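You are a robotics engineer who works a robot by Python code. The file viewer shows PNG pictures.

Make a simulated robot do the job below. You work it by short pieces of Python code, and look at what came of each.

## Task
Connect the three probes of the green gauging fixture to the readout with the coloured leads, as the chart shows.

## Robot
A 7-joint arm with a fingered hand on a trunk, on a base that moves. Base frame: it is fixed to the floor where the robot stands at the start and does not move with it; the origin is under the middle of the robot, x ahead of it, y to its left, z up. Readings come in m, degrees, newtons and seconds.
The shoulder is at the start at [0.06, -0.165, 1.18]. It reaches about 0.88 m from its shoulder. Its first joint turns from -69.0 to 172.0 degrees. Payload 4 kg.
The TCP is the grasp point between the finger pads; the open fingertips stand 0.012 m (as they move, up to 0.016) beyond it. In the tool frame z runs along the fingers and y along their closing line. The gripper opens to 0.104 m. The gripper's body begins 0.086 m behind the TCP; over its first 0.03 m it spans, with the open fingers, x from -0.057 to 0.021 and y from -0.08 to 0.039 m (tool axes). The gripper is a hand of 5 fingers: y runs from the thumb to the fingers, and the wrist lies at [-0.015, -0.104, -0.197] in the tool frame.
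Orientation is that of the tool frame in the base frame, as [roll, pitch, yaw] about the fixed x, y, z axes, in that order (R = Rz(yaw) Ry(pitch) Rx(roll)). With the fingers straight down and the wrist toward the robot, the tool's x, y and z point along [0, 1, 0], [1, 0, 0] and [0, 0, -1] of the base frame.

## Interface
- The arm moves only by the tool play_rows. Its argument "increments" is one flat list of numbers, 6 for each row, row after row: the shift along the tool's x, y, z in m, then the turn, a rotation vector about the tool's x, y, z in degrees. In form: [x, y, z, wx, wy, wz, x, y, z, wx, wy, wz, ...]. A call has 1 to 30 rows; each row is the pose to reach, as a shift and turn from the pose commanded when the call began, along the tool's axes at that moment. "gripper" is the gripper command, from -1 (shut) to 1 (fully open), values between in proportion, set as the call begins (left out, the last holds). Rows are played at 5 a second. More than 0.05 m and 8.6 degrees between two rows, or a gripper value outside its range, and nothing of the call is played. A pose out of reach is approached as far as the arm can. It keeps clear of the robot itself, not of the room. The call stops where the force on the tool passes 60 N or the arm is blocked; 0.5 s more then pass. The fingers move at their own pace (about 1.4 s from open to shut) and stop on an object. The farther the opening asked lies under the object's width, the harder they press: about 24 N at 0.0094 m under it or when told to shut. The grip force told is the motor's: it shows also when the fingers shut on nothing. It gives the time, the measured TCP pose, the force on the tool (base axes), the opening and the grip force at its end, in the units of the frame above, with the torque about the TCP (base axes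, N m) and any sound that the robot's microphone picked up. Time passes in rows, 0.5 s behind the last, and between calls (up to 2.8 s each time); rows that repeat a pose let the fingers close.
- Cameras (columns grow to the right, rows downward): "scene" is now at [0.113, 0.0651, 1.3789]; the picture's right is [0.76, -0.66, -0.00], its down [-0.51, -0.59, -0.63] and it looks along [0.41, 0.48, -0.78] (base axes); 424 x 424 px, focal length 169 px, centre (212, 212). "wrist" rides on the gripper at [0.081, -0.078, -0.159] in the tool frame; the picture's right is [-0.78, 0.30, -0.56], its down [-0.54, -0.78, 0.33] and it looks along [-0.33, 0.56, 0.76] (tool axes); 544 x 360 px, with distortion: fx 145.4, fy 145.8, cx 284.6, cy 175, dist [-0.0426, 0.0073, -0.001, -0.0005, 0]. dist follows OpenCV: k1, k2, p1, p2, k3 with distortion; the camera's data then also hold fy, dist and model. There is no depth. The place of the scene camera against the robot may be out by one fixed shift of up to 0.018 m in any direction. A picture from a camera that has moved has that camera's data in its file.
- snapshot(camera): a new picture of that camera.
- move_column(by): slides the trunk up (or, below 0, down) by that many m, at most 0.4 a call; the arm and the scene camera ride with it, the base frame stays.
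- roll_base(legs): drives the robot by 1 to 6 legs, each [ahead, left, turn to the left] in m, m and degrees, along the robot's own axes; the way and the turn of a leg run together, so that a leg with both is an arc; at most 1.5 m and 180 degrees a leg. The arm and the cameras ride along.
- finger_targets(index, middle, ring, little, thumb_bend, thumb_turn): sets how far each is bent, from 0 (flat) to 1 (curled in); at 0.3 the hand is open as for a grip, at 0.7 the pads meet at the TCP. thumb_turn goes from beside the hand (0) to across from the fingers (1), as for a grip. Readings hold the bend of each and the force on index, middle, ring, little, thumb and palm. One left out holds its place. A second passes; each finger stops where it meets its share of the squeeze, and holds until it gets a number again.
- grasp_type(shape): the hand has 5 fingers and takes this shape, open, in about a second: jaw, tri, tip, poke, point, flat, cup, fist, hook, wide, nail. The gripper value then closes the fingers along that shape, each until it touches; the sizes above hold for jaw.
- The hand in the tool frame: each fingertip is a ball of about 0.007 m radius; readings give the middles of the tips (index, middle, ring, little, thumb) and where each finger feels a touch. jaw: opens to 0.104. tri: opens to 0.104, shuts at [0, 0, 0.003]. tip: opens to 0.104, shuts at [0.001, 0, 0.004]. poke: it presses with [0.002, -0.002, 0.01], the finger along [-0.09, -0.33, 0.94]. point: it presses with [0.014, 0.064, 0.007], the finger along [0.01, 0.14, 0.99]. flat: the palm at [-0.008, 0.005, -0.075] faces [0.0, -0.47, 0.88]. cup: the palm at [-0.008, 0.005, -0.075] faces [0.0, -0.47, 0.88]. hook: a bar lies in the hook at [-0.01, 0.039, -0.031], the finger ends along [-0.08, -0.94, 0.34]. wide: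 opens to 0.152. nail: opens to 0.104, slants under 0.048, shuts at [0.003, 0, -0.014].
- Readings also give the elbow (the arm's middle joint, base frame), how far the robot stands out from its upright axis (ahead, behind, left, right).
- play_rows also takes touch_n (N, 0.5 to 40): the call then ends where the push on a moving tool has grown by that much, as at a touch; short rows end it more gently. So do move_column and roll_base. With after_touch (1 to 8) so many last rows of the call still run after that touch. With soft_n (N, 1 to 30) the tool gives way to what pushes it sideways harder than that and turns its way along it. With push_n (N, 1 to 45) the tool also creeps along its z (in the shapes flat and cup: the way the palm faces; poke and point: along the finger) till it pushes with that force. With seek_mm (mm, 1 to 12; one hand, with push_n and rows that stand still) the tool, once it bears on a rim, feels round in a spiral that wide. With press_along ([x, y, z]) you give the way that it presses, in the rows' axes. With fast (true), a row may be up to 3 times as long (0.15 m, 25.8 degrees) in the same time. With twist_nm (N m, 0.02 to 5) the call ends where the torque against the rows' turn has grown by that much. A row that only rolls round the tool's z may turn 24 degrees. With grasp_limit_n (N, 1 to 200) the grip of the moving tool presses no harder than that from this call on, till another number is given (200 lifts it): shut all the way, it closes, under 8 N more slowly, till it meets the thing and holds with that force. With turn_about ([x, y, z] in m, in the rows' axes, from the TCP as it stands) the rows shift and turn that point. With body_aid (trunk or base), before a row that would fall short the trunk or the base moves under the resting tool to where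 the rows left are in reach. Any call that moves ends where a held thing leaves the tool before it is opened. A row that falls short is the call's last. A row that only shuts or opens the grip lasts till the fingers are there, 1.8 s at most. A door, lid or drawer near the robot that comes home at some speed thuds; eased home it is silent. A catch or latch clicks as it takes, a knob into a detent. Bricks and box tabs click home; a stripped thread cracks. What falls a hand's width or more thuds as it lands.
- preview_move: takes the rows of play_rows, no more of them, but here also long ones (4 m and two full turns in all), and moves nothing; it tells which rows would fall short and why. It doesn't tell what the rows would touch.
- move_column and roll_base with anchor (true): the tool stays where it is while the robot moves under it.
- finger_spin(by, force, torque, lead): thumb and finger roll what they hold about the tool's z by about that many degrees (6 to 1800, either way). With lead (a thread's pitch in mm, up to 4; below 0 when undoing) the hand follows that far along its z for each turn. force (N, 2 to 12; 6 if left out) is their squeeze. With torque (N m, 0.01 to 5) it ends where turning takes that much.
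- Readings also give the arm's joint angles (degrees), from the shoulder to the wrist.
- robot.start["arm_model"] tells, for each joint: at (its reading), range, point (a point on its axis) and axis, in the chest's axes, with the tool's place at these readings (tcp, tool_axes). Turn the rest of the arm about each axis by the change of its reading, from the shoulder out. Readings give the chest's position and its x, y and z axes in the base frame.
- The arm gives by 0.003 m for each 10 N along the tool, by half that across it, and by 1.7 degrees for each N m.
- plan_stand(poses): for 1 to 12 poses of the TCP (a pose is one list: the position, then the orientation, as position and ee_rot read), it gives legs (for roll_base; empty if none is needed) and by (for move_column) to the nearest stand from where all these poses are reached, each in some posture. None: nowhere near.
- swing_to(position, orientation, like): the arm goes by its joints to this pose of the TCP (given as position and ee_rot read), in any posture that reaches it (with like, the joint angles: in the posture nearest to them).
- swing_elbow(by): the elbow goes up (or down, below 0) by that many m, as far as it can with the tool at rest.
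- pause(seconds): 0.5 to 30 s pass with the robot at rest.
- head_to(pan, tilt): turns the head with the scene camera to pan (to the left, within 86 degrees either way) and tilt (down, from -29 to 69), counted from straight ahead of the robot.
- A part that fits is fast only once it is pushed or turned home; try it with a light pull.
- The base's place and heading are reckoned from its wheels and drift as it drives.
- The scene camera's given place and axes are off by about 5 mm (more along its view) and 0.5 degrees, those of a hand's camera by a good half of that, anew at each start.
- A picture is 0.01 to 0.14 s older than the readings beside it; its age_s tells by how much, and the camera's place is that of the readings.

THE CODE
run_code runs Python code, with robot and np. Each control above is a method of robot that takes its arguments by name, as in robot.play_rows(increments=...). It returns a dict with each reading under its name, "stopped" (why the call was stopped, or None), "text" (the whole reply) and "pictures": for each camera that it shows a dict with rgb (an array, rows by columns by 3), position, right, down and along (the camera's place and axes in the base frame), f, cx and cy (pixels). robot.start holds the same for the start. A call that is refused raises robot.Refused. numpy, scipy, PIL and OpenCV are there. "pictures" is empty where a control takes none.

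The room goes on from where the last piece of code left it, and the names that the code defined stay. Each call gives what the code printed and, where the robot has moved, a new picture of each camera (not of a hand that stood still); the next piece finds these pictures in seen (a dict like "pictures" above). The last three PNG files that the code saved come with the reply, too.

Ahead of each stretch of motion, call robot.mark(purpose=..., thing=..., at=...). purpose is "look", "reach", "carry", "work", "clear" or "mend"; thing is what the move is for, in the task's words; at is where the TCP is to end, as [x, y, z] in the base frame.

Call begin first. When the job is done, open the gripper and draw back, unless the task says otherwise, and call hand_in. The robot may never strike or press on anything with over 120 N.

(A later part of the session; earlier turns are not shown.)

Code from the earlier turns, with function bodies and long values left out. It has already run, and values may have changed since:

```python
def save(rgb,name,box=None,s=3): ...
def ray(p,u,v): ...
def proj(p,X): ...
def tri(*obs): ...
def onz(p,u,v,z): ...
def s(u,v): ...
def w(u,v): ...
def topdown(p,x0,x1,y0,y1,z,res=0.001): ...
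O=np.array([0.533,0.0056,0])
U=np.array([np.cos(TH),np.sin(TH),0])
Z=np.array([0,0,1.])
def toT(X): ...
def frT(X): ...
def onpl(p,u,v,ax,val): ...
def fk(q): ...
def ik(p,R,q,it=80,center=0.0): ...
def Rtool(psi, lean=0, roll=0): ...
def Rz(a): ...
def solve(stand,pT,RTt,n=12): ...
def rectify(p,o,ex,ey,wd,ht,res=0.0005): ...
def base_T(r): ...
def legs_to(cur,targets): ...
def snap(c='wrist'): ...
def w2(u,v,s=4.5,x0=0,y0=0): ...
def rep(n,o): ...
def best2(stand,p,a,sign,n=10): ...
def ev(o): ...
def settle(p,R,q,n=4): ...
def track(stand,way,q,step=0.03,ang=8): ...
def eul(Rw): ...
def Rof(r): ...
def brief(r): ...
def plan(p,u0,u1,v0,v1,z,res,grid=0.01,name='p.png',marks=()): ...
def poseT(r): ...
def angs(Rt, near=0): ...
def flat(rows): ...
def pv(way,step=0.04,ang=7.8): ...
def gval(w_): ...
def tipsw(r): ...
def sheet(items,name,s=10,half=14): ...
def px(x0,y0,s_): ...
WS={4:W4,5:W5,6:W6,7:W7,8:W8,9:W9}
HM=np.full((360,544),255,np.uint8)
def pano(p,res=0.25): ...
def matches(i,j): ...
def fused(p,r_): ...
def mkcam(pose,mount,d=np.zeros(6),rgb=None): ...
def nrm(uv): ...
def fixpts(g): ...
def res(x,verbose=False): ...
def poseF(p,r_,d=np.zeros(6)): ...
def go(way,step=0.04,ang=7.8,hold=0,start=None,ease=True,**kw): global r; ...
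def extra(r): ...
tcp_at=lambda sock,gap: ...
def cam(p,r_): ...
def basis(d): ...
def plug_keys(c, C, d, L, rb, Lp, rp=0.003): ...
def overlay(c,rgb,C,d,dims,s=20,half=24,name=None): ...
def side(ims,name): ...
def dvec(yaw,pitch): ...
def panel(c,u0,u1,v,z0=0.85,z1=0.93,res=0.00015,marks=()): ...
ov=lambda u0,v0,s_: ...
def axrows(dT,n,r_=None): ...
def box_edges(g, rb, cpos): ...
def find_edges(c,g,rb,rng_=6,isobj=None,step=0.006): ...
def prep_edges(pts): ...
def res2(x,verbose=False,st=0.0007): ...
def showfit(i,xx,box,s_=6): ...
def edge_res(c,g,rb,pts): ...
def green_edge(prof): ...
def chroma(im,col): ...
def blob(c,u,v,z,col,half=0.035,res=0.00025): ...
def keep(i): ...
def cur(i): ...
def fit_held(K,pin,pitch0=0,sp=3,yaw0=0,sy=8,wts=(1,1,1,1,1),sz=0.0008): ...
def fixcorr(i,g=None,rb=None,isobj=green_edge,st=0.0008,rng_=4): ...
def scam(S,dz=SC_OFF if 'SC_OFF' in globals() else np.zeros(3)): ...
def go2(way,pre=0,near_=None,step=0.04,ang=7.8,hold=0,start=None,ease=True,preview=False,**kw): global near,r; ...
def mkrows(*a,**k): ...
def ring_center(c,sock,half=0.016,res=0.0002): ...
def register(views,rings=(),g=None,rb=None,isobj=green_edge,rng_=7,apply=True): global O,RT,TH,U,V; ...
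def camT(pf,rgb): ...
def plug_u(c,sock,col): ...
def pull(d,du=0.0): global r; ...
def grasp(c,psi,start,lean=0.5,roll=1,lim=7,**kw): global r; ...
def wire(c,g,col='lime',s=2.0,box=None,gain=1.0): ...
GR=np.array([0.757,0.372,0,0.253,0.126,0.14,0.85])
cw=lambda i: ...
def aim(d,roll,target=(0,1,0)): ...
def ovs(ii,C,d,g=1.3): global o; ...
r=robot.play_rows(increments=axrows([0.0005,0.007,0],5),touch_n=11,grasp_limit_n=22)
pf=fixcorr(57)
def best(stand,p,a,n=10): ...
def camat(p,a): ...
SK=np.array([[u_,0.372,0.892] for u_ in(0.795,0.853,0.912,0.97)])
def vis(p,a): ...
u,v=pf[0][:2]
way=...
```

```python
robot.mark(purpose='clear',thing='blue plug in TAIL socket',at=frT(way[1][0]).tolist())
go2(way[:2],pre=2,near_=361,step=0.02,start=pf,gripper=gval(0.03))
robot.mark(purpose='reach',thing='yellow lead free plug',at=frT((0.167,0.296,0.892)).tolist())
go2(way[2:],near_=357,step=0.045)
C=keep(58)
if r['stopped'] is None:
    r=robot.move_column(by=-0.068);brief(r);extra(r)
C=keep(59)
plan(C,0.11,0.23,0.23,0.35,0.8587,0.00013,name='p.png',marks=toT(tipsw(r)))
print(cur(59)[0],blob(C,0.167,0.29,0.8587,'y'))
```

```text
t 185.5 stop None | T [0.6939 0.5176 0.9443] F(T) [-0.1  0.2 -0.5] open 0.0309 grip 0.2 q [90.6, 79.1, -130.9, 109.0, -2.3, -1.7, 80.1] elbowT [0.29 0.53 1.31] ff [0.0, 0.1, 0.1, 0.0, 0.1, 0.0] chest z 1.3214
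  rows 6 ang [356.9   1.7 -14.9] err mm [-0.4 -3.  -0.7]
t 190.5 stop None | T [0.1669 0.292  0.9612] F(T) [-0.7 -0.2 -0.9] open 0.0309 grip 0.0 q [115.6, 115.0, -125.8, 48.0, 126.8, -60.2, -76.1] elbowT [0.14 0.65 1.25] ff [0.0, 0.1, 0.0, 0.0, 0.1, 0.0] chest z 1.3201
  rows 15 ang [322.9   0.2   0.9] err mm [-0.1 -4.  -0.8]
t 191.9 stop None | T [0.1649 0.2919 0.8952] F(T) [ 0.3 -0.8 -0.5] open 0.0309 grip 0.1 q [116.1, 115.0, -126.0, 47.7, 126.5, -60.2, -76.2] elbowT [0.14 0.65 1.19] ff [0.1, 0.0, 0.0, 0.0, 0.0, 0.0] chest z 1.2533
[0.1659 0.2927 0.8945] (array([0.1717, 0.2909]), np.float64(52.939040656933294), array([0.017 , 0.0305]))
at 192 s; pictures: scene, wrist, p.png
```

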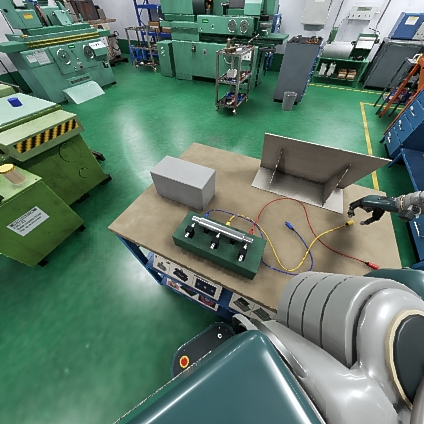

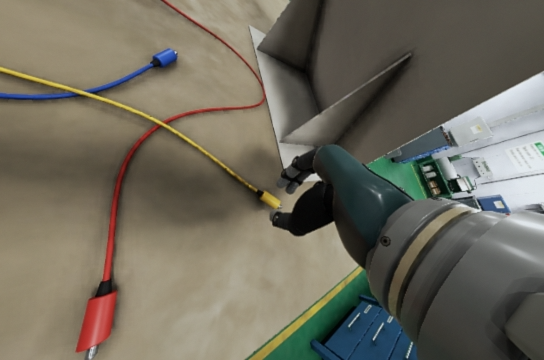

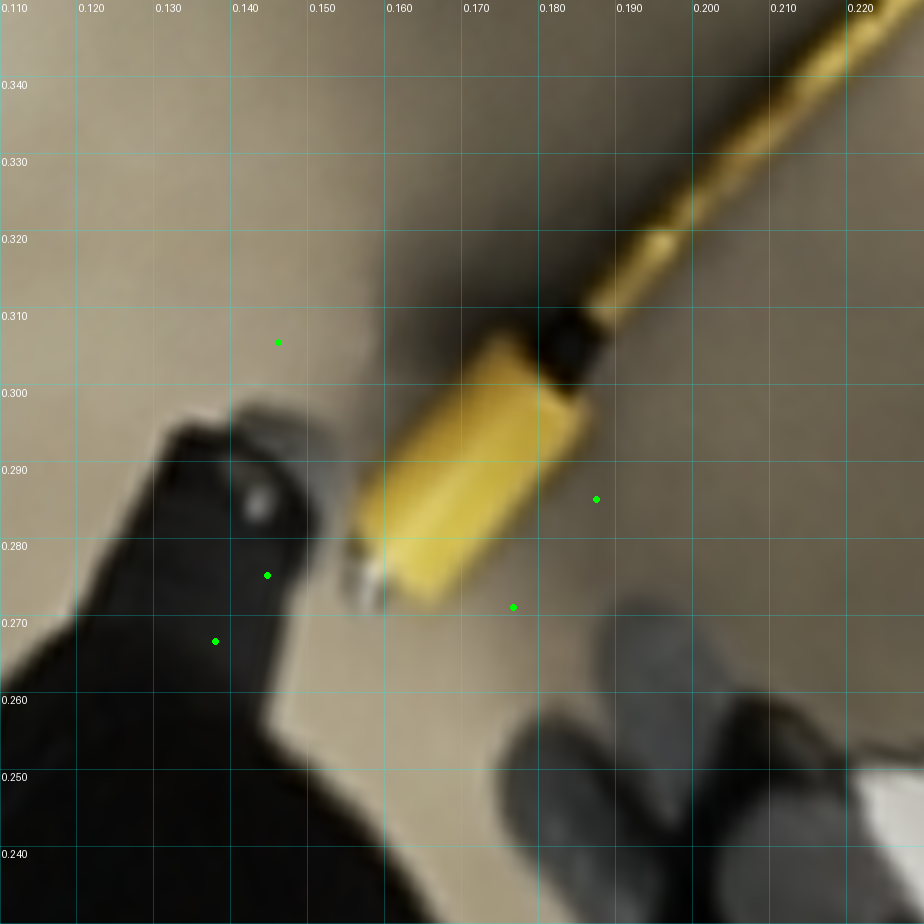

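```python
S59=snap('scene')
g=np.array([0.1713,0.2900])
robot.mark(purpose='reach',thing='yellow lead free plug',at=frT([g[0],g[1],0.862]).tolist())
grasp(g,322,cur(59))
C=keep(60);save(WS[60]['rgb'],'w.png',box=(220,150,340,240),s=9)
```

```text
t 194.2 stop stopped in row 8: the force on the tool changed by as much as was asked; the commanded pose now lies on the row's line, as far along as the tool got | T [0.1725 0.2887 0.8611] F(T) [ 0.2 -0.2 -0.6] open 0.0312 grip 0.1 q [124.7, 114.4, -135.5, 43.9, 127.5, -58.1, -78.2] elbowT [0.16 0.64 1.17] ff [0.0, 0.1, 0.0, 0.0, 0.1, 0.1] chest z 1.2536
  rows 8 ang [321.9   0.3   0.9] err mm [ 1.2 -1.3  4.1]
  >> stopped in row 8: the force on the tool changed by as much as was asked; the commanded pose now lies on the row's line, as far along as the tool got
None
t 196.3 stop None | T [0.1726 0.289  0.8607] F(T) [0.8 0.2 3.3] open 0.0116 grip 7.3 q [125.3, 114.3, -136.0, 43.4, 127.5, -58.3, -78.4] elbowT [0.15 0.64 1.17] ff [6.5, 2.8, 0.1, 0.1, 6.7, 0.0] chest z 1.2543
  >> mean force: [0.7, 0.35, 3.17]
[[0.0077, 0.0106, 0.0037], [-0.0087, 0.0114, 0.0029], [-0.0249, -0.0071, -0.0634], [-0.0356, -0.0076, -0.0683], [0.0, -0.0143, 0.0024]] [[0.0069, 0.0093, 0.0068], [-0.0094, 0.0062, 0.0045], None, None, [0.0007, -0.0091, 0.0029]]
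at 196 s; pictures: scene, wrist, w.png
```

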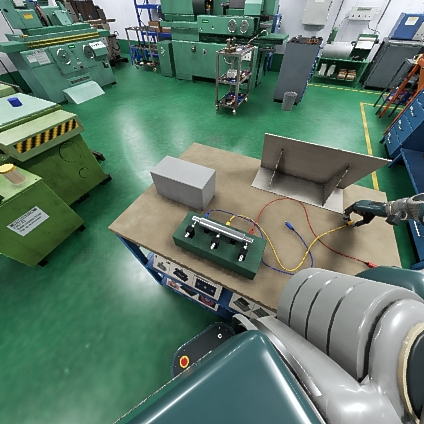

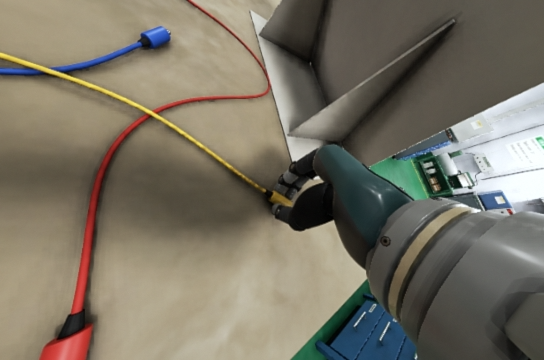

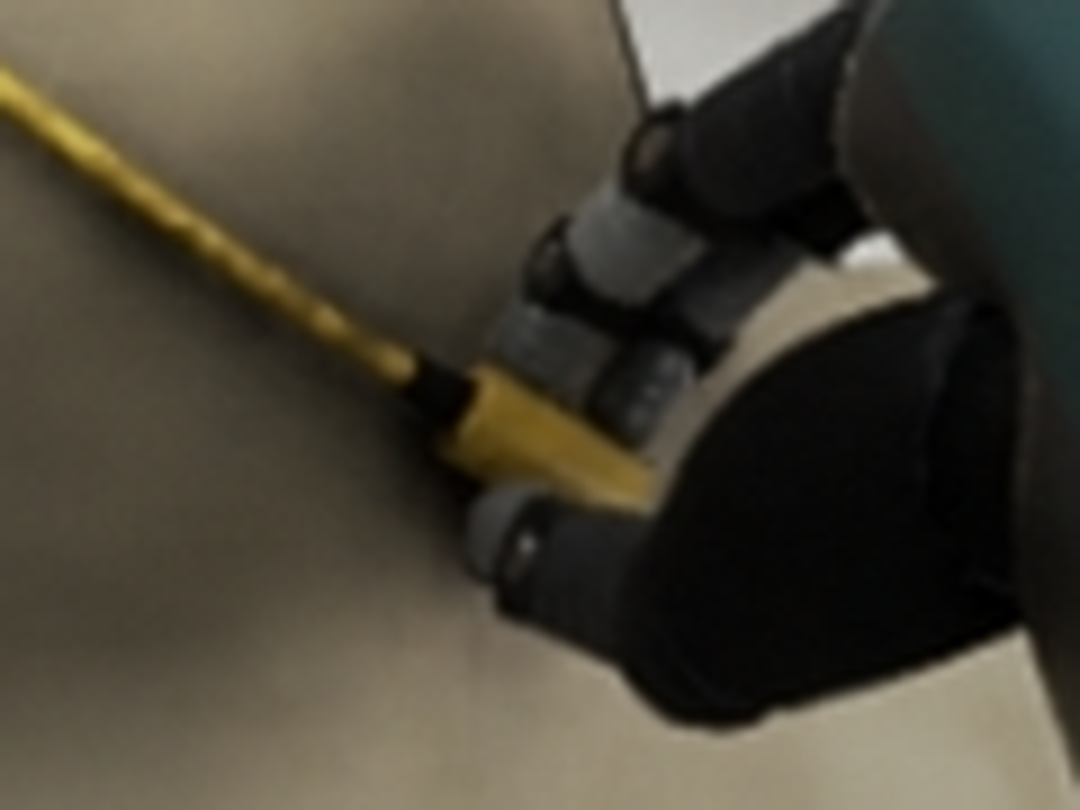

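```python
p0=cur(60)[0]
way=[((p0[0]+0.002,p0[1]+0.006,0.888),(322,0.3,1)),((0.205,0.355,0.935),(328,0,0)),((0.36,0.375,0.945),(345,0,0))]
Y=go2(way,near_=322,step=0.03,start=cur(60),preview=True)
```

```text
10 every row is in reach
fingertips at the last pose, as now bent (base frame): [[0.713, 0.509, 0.94], [0.716, 0.492, 0.941], [0.701, 0.473, 1.007], [0.702, 0.462, 1.012], [0.689, 0.497, 0.941]]
at 196 s; pictures: scene, wrist
```

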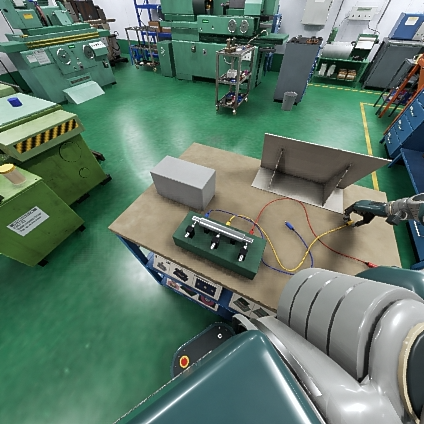

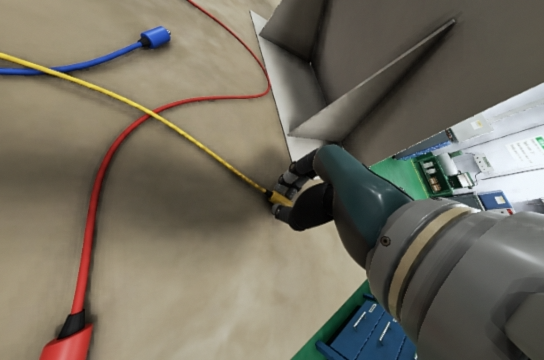

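```python
robot.mark(purpose='carry',thing='yellow plug to the readout',at=frT((0.67,0.375,0.945)).tolist())
go2(way,near_=322,step=0.03,start=cur(60),grasp_limit_n=11)
print(r['fingertips'],r.get('touch'))
C=keep(61)
if r['stopped'] is None and r['opening']>0.008:
    b=np.array(base_T(r));r=robot.roll_base(legs=legs_to(b,[(0.77,1.01,-35)]));brief(r);extra(r);print(base_T(r))
    C=keep(62);save(WS[62]['rgb'],'w.png',s=2)
sc=snap('scene');save(sc['rgb'],'s.png',box=(120,110,424,320),s=4.5)
```

```text
t 198.8 stop None | T [0.3596 0.3775 0.9445] F(T) [-0.6 -0.7  0.1] open 0.0105 grip 11.2 q [99.2, 118.7, -111.9, 91.8, 116.8, -53.2, -59.0] elbowT [0.12 0.67 1.22] ff [5.5, 4.2, 0.1, 0.0, 9.8, 0.0] chest z 1.2542
  rows 10 ang [344.9   0.3   0.3] err mm [-0.4  2.5 -0.5]
[[0.0094, 0.0107, 0.004], [-0.0087, 0.0114, 0.0029], [-0.0254, -0.0039, -0.0654], [-0.0371, -0.0052, -0.0709], [0.0, -0.0143, 0.0024]] [[0.009, 0.0059, 0.0043], [-0.0093, 0.0061, 0.0038], None, None, [0.0002, -0.008, 0.0039]]
t 201.3 stop None | T [0.6664 0.3782 0.9454] F(T) [ 0.3  0.1 -0.1] open 0.0105 grip 11.0 q [99.2, 118.8, -111.8, 91.7, 116.8, -53.3, -59.1] elbowT [0.43 0.68 1.22] ff [5.2, 4.4, 0.0, 0.0, 9.8, 0.1] chest z 1.253
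(np.float64(0.7772257120751062), np.float64(1.014724512169487), np.float64(-34.98211689545225))
at 201 s; pictures: scene, wrist, w.png, s.png
```

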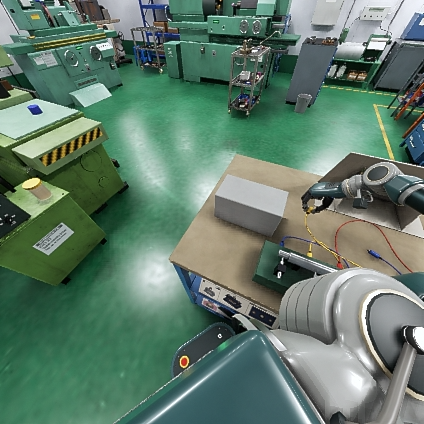

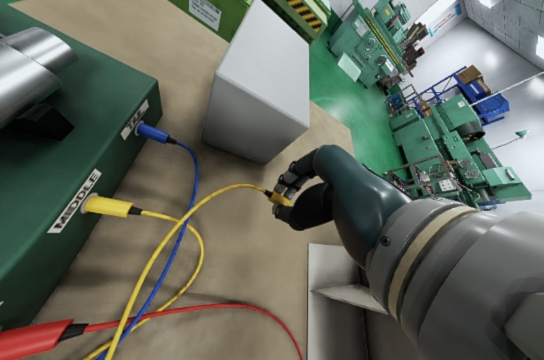

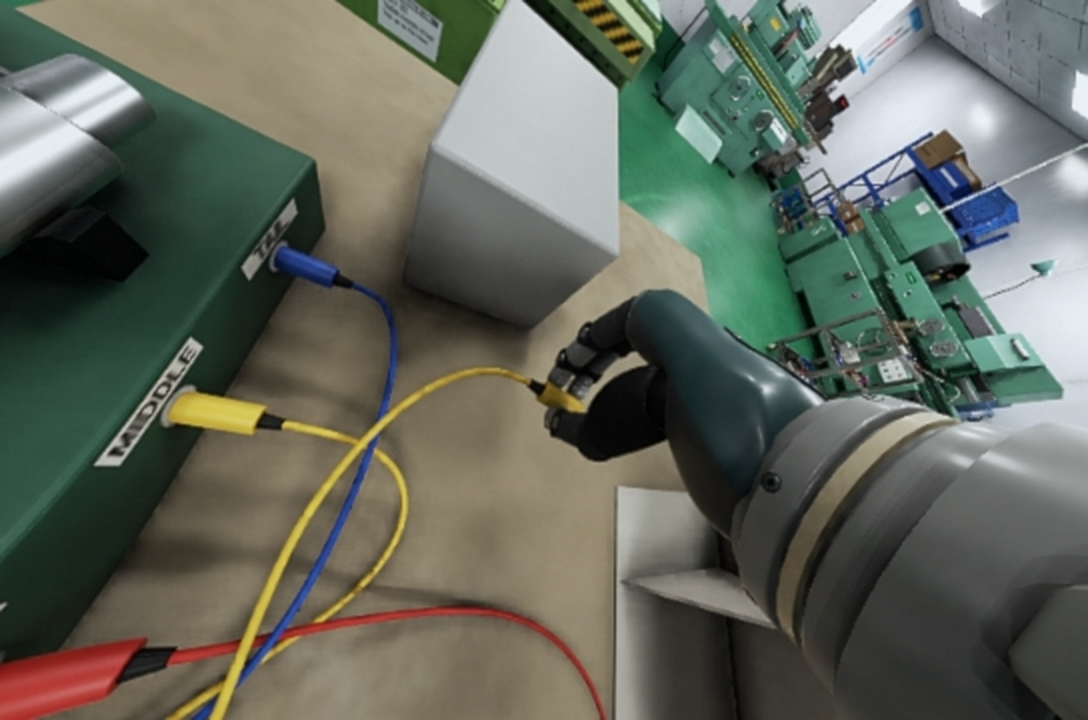

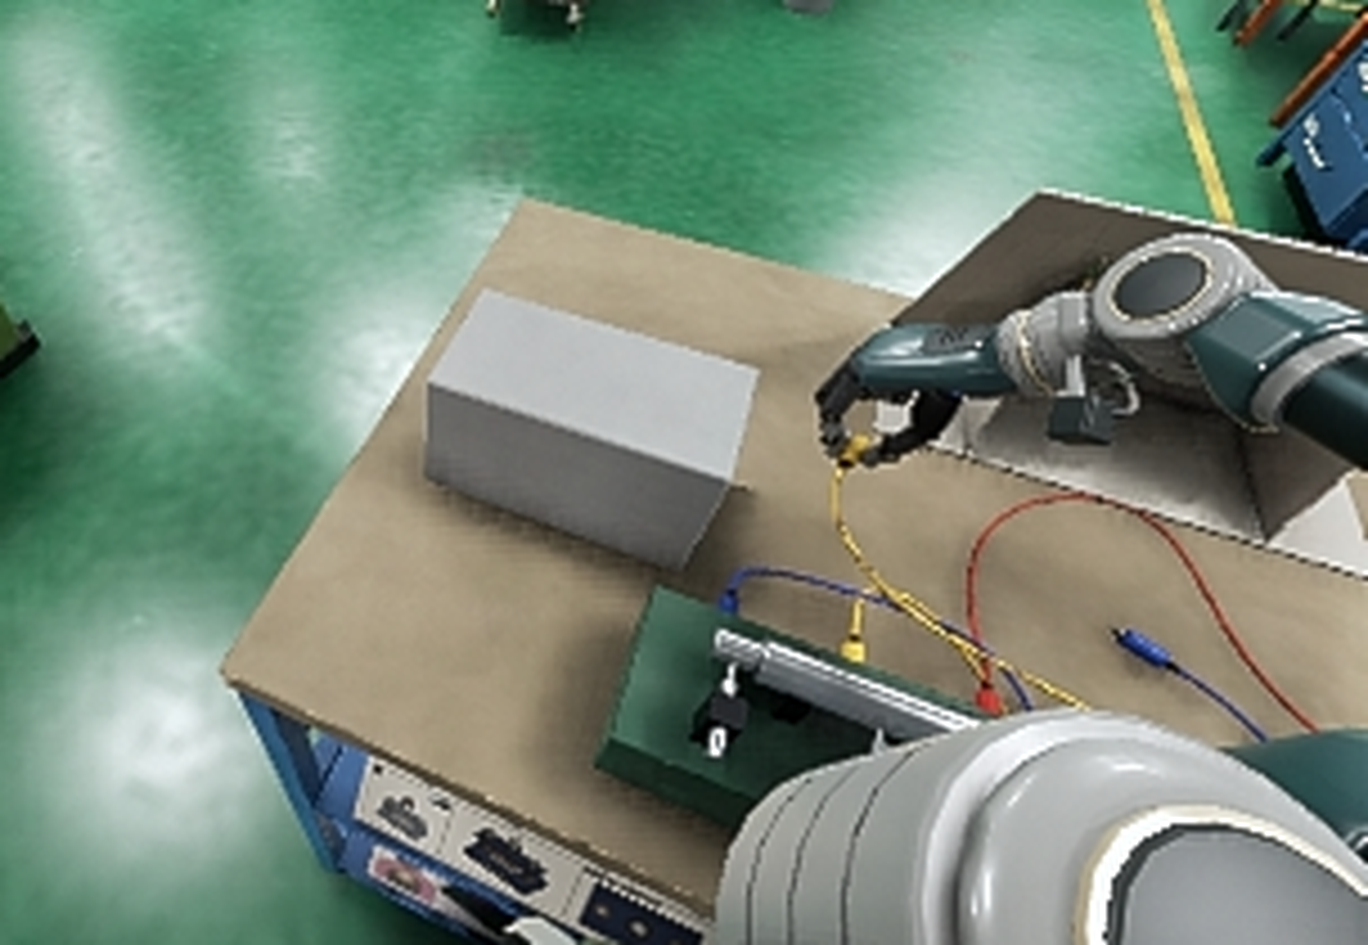

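```python
pf=fixcorr(62,rng_=7,st=0.003);print(pf[0],cur(62)[0])
way=[((0.70,0.322,0.935),(348,0,0)),((0.77,0.275,0.915),(357,0,0)),((0.83,0.268,0.888),(365,0.3,1))]
Y=go2(way+[((0.83,0.268,0.86),(365,0.3,1))],near_=345,step=0.025,start=cur(62),preview=True)
```

```text
corr 62 [-7.6  0.1  0.1] [-0.    0.    0.02] sd [1.1 1.2 1.5] n {'000': 30, '111': 11, '210': 9} med 0.32
[0.6594 0.3791 0.9458] [0.667  0.379  0.9457]
12 every row is in reach
fingertips at the last pose, as now bent (base frame): [[1.182, 0.607, 0.855], [1.191, 0.591, 0.856], [1.187, 0.57, 0.925], [1.192, 0.559, 0.93], [1.165, 0.587, 0.857]]
at 201 s; pictures: scene, wrist
```

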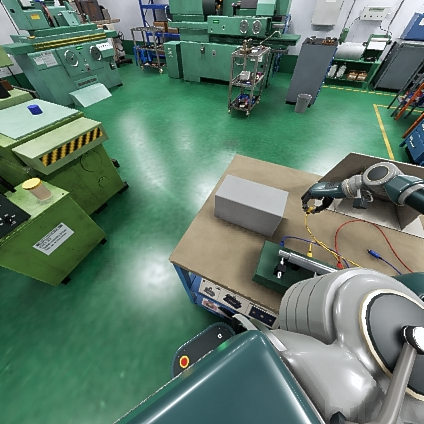

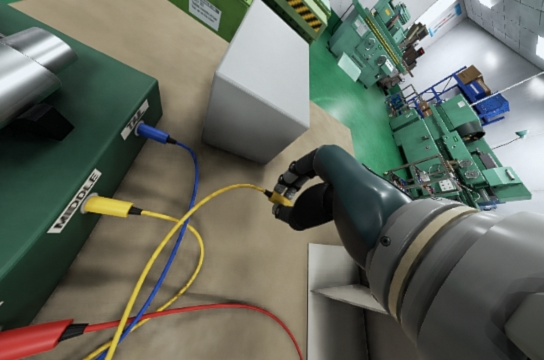

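```python
TP={i:cur(i) for i in range(39,62)}
x_=register([62],rng_=8);O[2]=0
print(cur(62)[0],base_T(r));fixcorr(62)
way=[((0.715,0.33,0.938),(347,0,0)),((0.785,0.30,0.92),(353,0,0)),((0.85,0.252,0.89),(365,0.3,1))]
Y=go2(way+[((0.85,0.252,0.86),(365,0.3,1))],near_=345,step=0.025,start=cur(62),preview=True)
wire(cw(62),GR).save('a.png')
```

```text
shift mm [ 8.1  0.1 -0.4] yaw 0.01 sd [1.4 0.8 1. ] 0.12 med 0.23 {62: {'000': 30, '111': 11, '210': 7}}
[0.6588 0.3788 0.9457] (np.float64(0.7691529935050702), np.float64(1.0145671985677862), np.float64(-34.989607597272936))
corr 62 [-0.  -0.   0.6] [ 0.03 -0.    0.01] sd [0.4 0.4 0.6] n {'000': 32, '111': 14, '210': 10} med 0.32
12 every row is in reach
fingertips at the last pose, as now bent (base frame): [[1.215, 0.604, 0.855], [1.223, 0.588, 0.856], [1.219, 0.567, 0.925], [1.225, 0.556, 0.93], [1.197, 0.584, 0.857]]
at 201 s; pictures: scene, wrist, a.png
```

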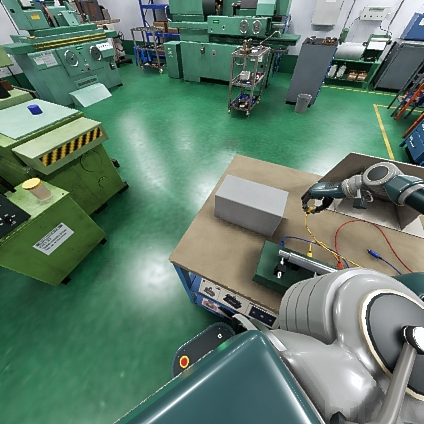

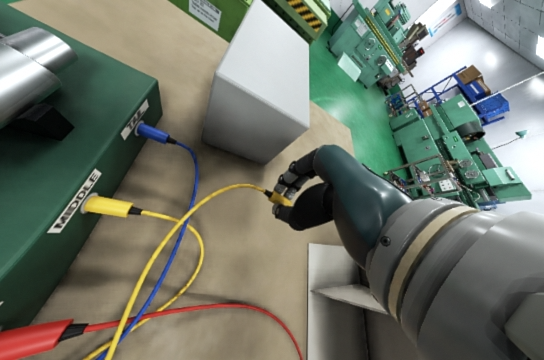

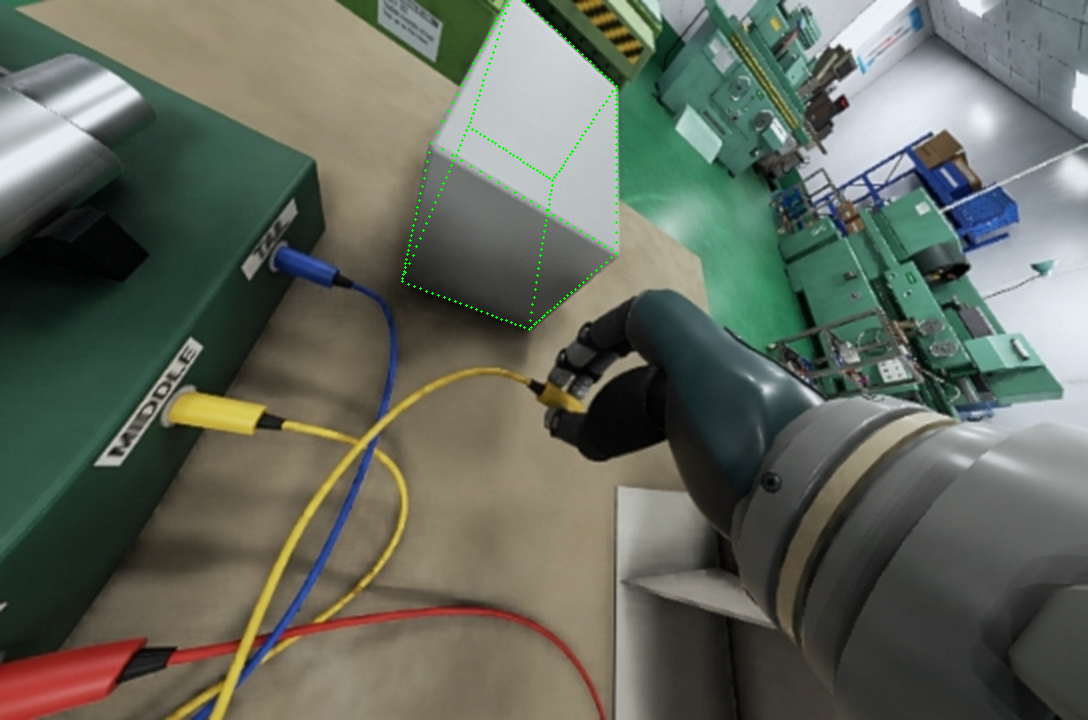

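```python
robot.mark(purpose='carry',thing='yellow plug to the readout',at=frT((0.85,0.252,0.862)).tolist())
go2(way,near_=345,step=0.025,start=cur(62))
print(r['fingertips'],r.get('touch'))
C=keep(63);save(WS[63]['rgb'],'w.png',s=2.5)
panel(C,0.75,1.02,0.372,0.85,0.995,res=0.0002).save('p.png')
```

```text
t 204.6 stop None | T [0.8507 0.2509 0.8912] F(T) [ 0.1 -0.5 -0.2] open 0.0101 grip 10.9 q [79.6, 68.0, -114.1, 40.3, 154.7, -60.4, -91.1] elbowT [0.65 0.51 1.22] ff [4.6, 4.9, 0.0, 0.0, 9.8, 0.1] chest z 1.2511
  rows 11 ang [364.9   0.3   0.9] err mm [ 0.7 -1.1  1.2]
[[0.0094, 0.0107, 0.004], [-0.0087, 0.0114, 0.0029], [-0.0254, -0.0039, -0.0654], [-0.0371, -0.0052, -0.0709], [0.0, -0.0143, 0.0024]] [[0.009, 0.0053, 0.0046], [-0.0091, 0.0062, 0.0038], None, None, [-0.0006, -0.0091, 0.0038]]
at 205 s; pictures: scene, wrist, w.png, p.png
```

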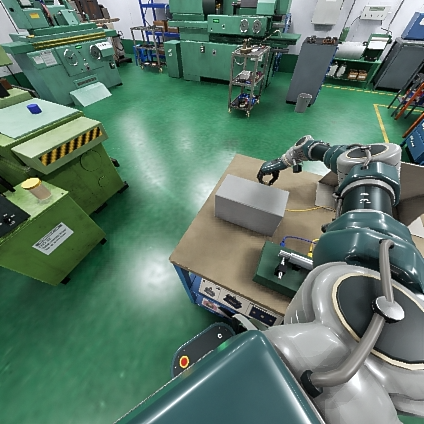

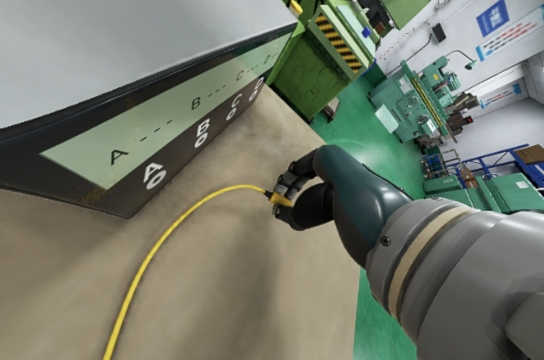

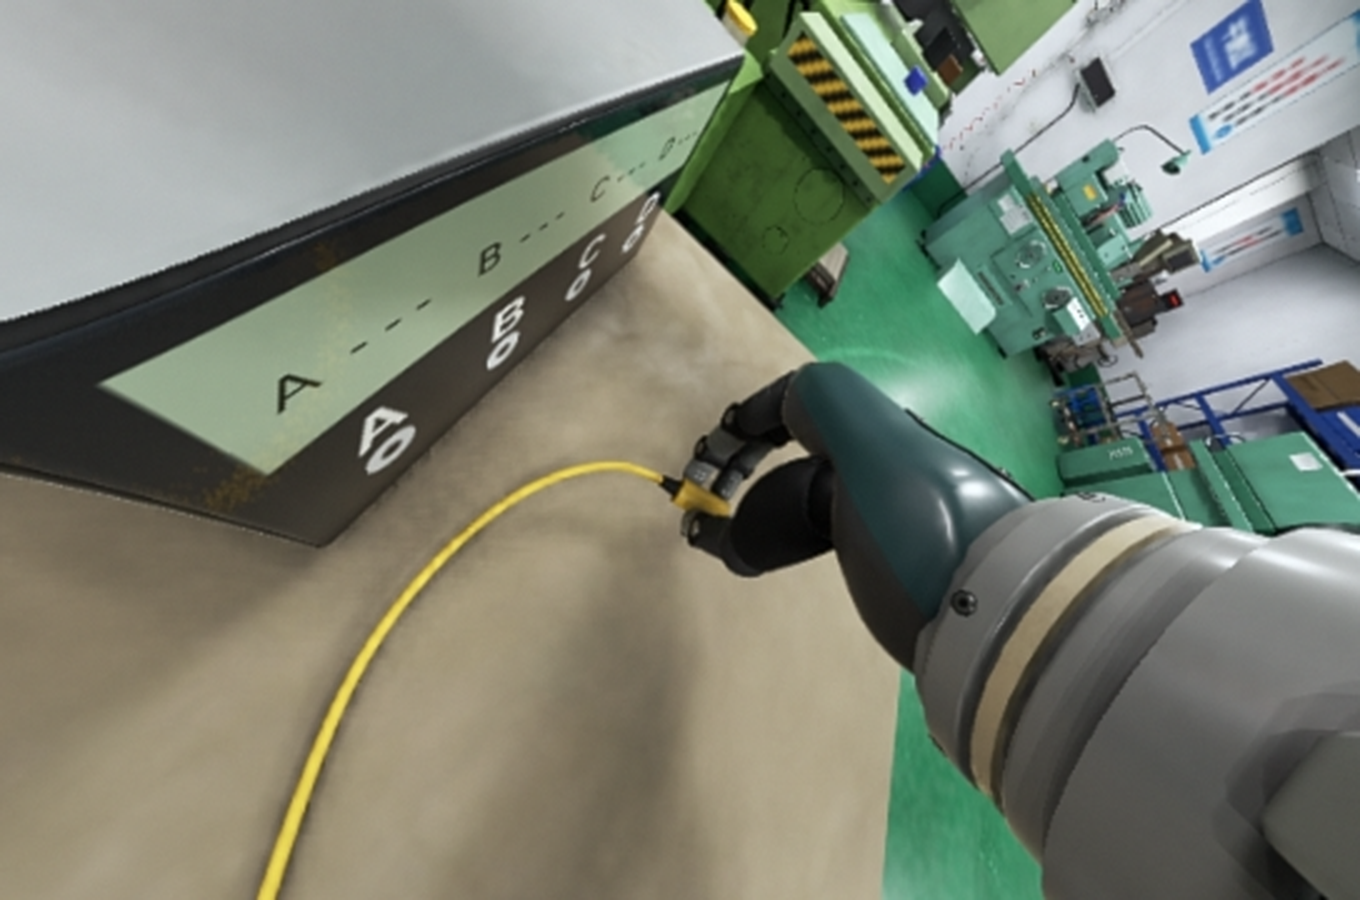

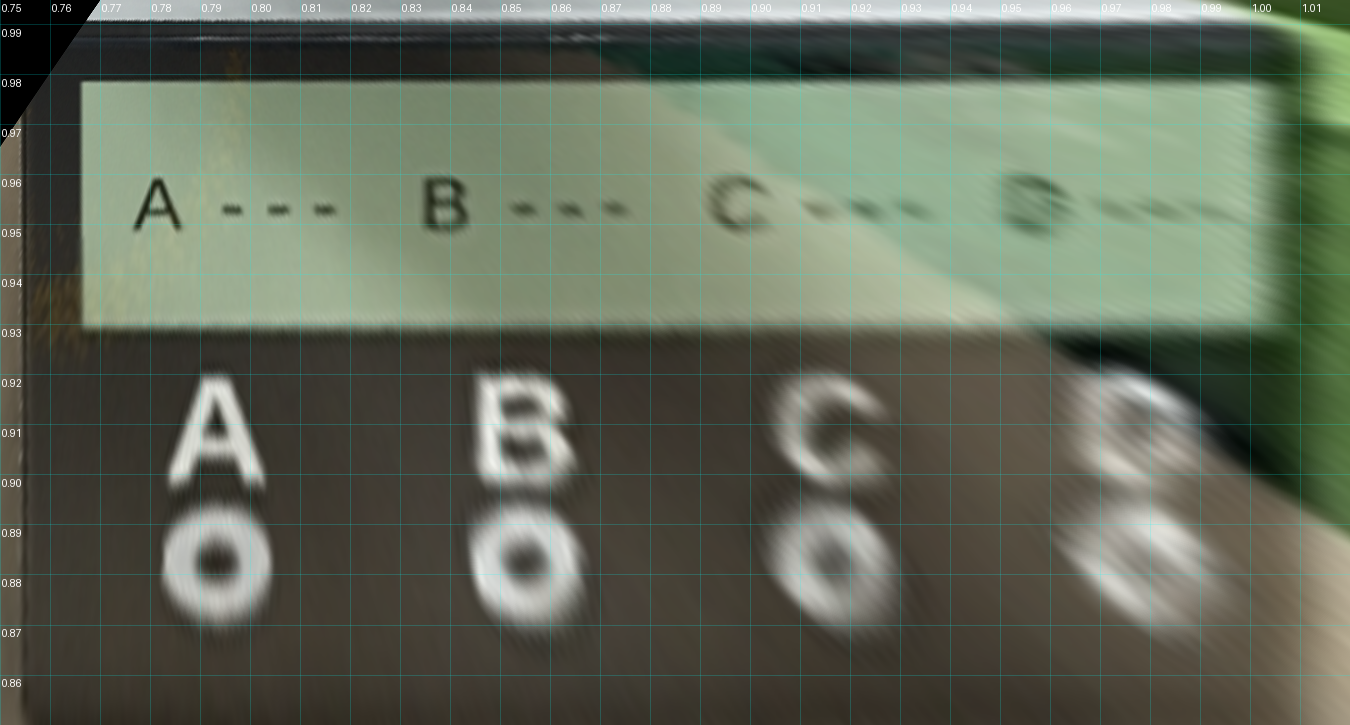

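```python
go2([((0.85,0.252,0.872),(365,0.3,1)),((0.85,0.252,0.858),(365,0.3,1))],near_=365,step=0.005,ang=3,touch_n=2.5,ease=False,start=cur(63))
C=keep(64);print(cur(64)[0]);panel(C,0.75,1.02,0.372,0.85,0.995,res=0.0002).save('p.png')
```

```text
t 206.6 stop stopped in row 7: the force on the tool changed by as much as was asked; the commanded pose now lies on the row's line, as far along as the tool got | T [0.8519 0.2519 0.863 ] F(T) [ 0.2 -0.7  1. ] open 0.01 grip 11.4 q [66.0, 65.6, -95.0, 35.2, 146.9, -62.0, -91.4] elbowT [0.66 0.51 1.19] ff [5.2, 4.6, 0.0, 0.1, 10.2, 0.1] chest z 1.2532
  rows 7 ang [364.9   0.3   0.9] err mm [ 1.9 -0.1  5. ]
  >> stopped in row 7: the force on the tool changed by as much as was asked; the commanded pose now lies on the row's line, as far along as the tool got
[0.8512 0.2524 0.8631]
at 207 s; pictures: scene, wrist, p.png
```

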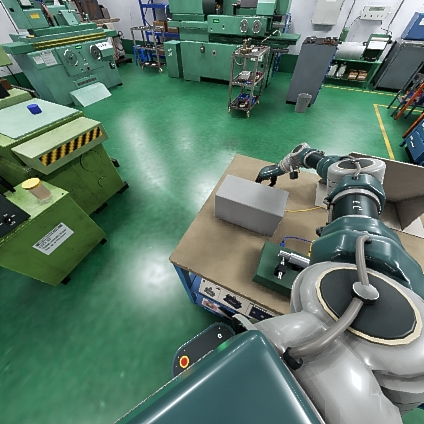

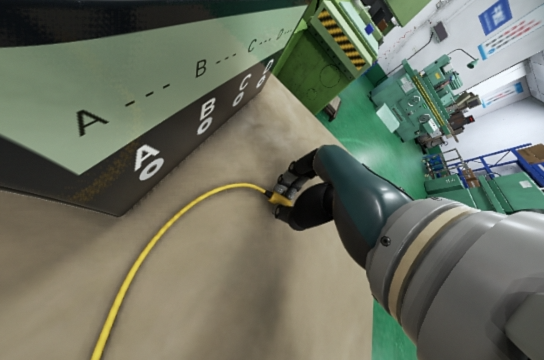

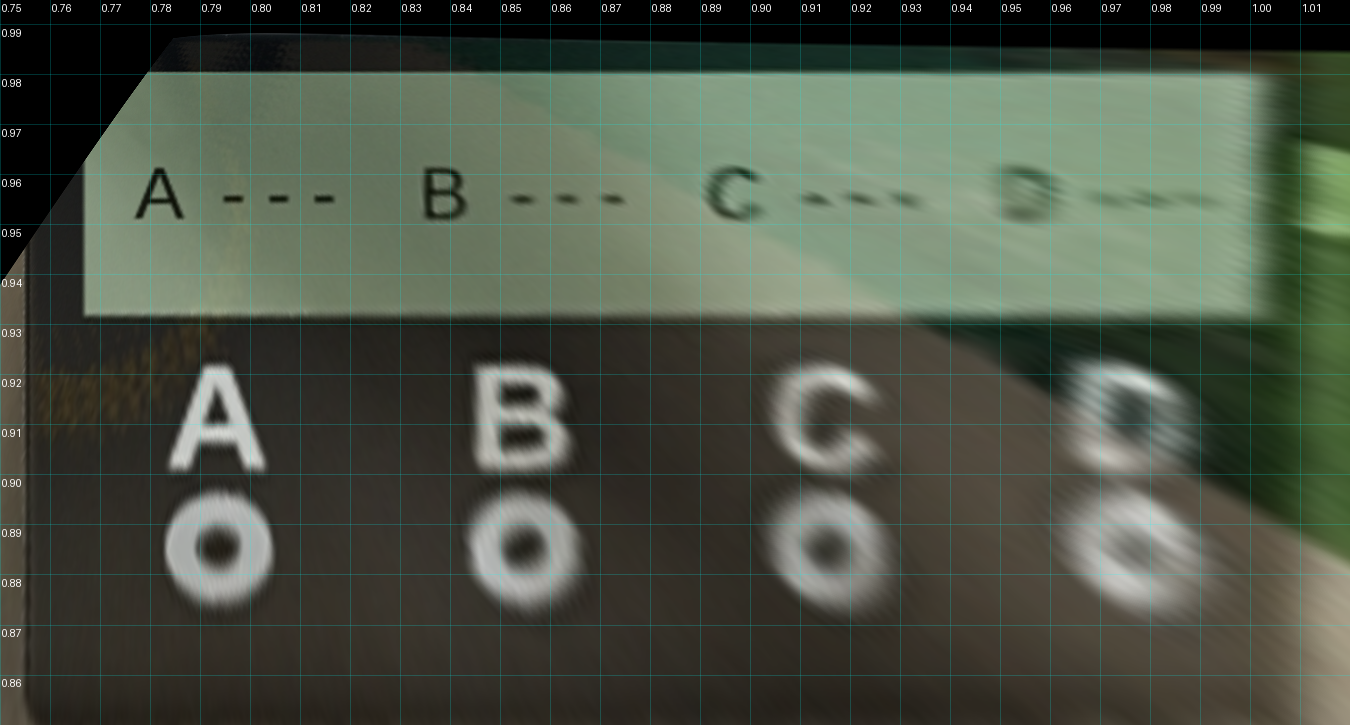

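```python
for ps in(250,235,220,205):
    print(ps,*vis((0.85,0.25,0.895),(ps,4,0)))
p0=cur(64)[0]
way=[((p0[0],p0[1],0.885),(364,0.3,1)),((0.85,0.255,0.903),(330,1,0)),((0.85,0.255,0.903),(270,3,0)),((0.848,0.254,0.895),(225,5,1))]
Y=go2(way,pre=2,near_=365,step=0.02,start=cur(64),preview=True)
```

```text
250 [0.941 0.304 1.06 ] ['(319,303|7,7)', '(276,314|9,6)', '(214,329|14,6)', '(118,353|25,14)']
235 [0.952 0.278 1.06 ] ['(334,281|6,6)', '(301,304|8,6)', '(251,337|13,7)', 'X(171,390|25,14)']
220 [0.956 0.251 1.06 ] ['(343,259|6,6)', '(320,288|8,6)', '(285,330|12,7)', 'X(229,397|22,13)']
205 [0.952 0.223 1.06 ] ['X(347,237|5,5)', '(333,269|7,6)', '(311,314|11,7)', 'X(279,381|17,11)']
22 every row is in reach
fingertips at the last pose, as now bent (base frame): [[1.21, 0.578, 0.891], [1.193, 0.584, 0.89], [1.177, 0.605, 0.957], [1.166, 0.611, 0.961], [1.21, 0.605, 0.891]]
at 207 s; pictures: scene, wrist
```

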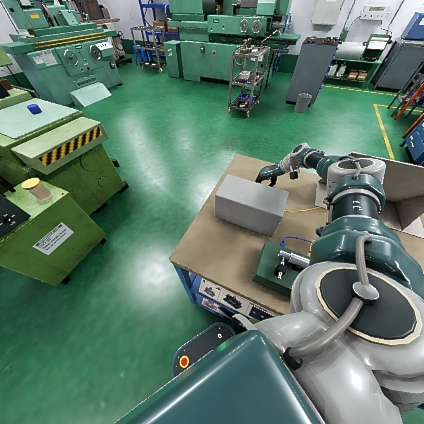

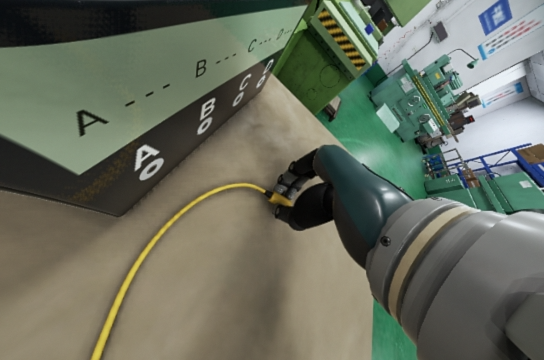

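```python
way=[((p0[0],p0[1],0.885),(364,0.3,1)),((0.85,0.255,0.905),(330,1,0)),((0.85,0.253,0.91),(252,4,0))]
robot.mark(purpose='reach',thing='yellow plug, regrip pin-forward',at=frT((0.85,0.253,0.862)).tolist())
go2(way,pre=2,near_=365,step=0.02,start=cur(64),gripper=gval(0.031))
C=keep(65);print(cur(65)[0]);panel(C,0.75,1.02,0.37,0.85,0.995,res=0.0002).save('a.png')
plan(C,0.78,0.92,0.19,0.33,0.8587,0.00015,name='p.png',marks=toT(tipsw(r)));print(blob(C,0.85,0.252,0.8587,'y'))
```

```text
t 211.9 stop None | T [0.851 0.254 0.909] F(T) [-0.1 -0.  -0.7] open 0.0307 grip 0.1 q [81.6, 77.2, -105.0, 84.4, 48.5, -62.5, 99.8] elbowT [0.61 0.52 1.24] ff [0.0, 0.0, 0.0, 0.1, 0.0, 0.0] chest z 1.2536
  rows 19 ang [252.3   3.8  -0.4] err mm [ 1.  1. -1.]
[0.8516 0.2545 0.9094]
(array([0.8517, 0.2519]), np.float64(104.85312946822981), array([0.016 , 0.0255]))
at 212 s; pictures: scene, wrist, a.png, p.png
```

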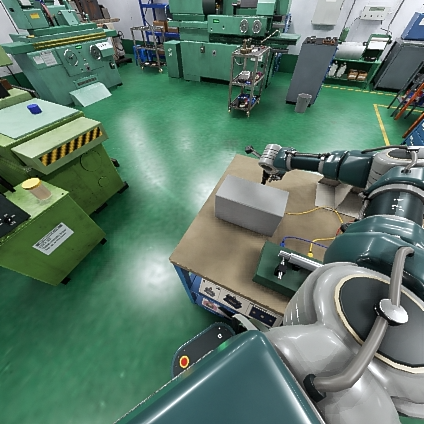

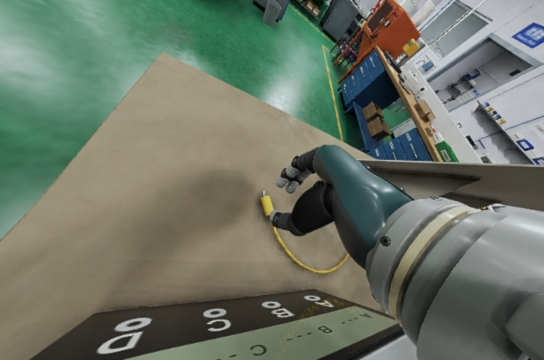

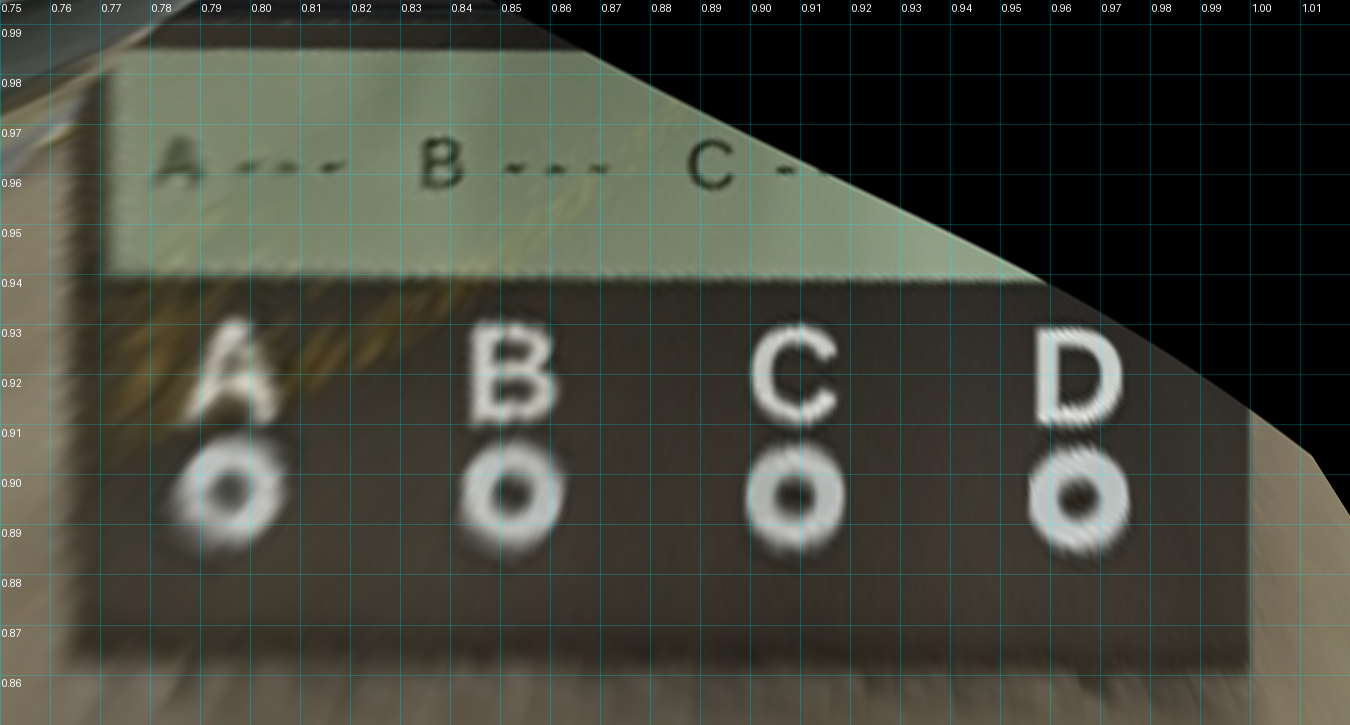

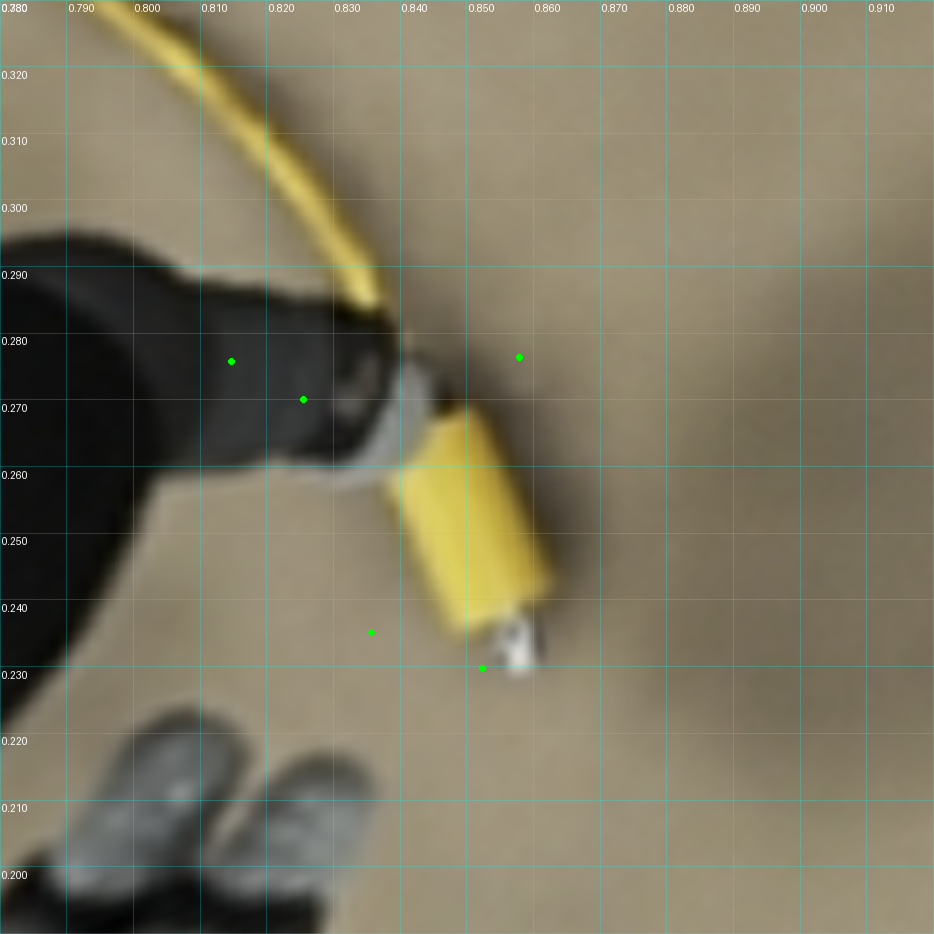

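```python
def xhat(ps): return np.array([np.cos(np.radians(ps+90)),np.sin(np.radians(ps+90))])
g=np.array([0.8500,0.2527])-0.0035*xhat(202)
way=[((g[0],g[1],0.884),(202,7,1))]
go2(way+[((g[0],g[1],0.86),(202,7,1))],near_=252,step=0.02,start=cur(65),preview=True)
```

```text
9 every row is in reach
fingertips at the last pose, as now bent (base frame): [[1.195, 0.569, 0.856], [1.182, 0.581, 0.854], [1.185, 0.618, 0.912], [1.178, 0.628, 0.917], [1.221, 0.609, 0.857]]
at 212 s; pictures: scene, wrist
```

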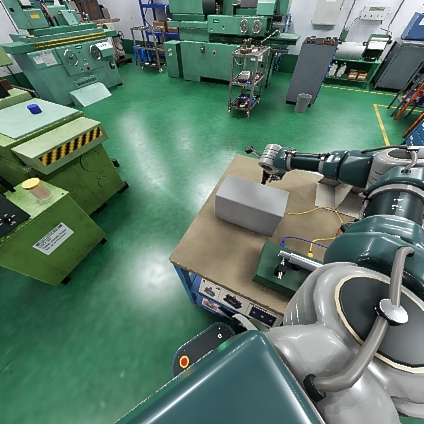

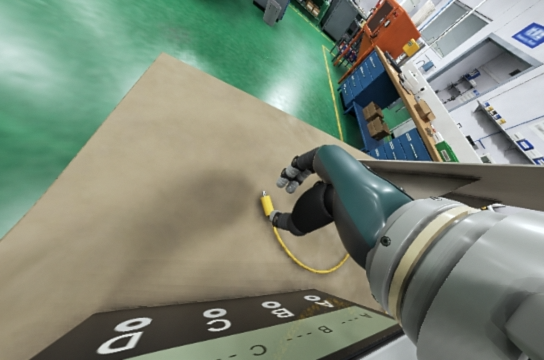

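```python
go2(way,near_=252,step=0.02,start=cur(65))
C=keep(66);print(cur(66)[0]);panel(C,0.75,1.02,0.37,0.85,0.995,res=0.0002).save('a.png')
plan(C,0.80,0.90,0.20,0.30,0.8587,0.00011,name='p.png',marks=toT(tipsw(r)));print(blob(C,0.85,0.252,0.8587,'y'))
```

```text
t 214.6 stop None | T [0.8468 0.2554 0.8835] F(T) [0.1 0.2 0.2] open 0.0307 grip 0.0 q [77.1, 62.2, -101.7, 65.2, 61.8, -85.6, 136.1] elbowT [0.69 0.51 1.21] ff [0.0, 0.0, 0.0, 0.1, 0.0, 0.0] chest z 1.2542
  rows 8 ang [201.8   6.7   0.9] err mm [-1.9 -0.6 -0.5]
[0.8477 0.2541 0.8837]
(array([0.8504, 0.2515]), np.float64(119.84678331356865), array([0.0163, 0.0295]))
at 215 s; pictures: scene, wrist, a.png, p.png
```

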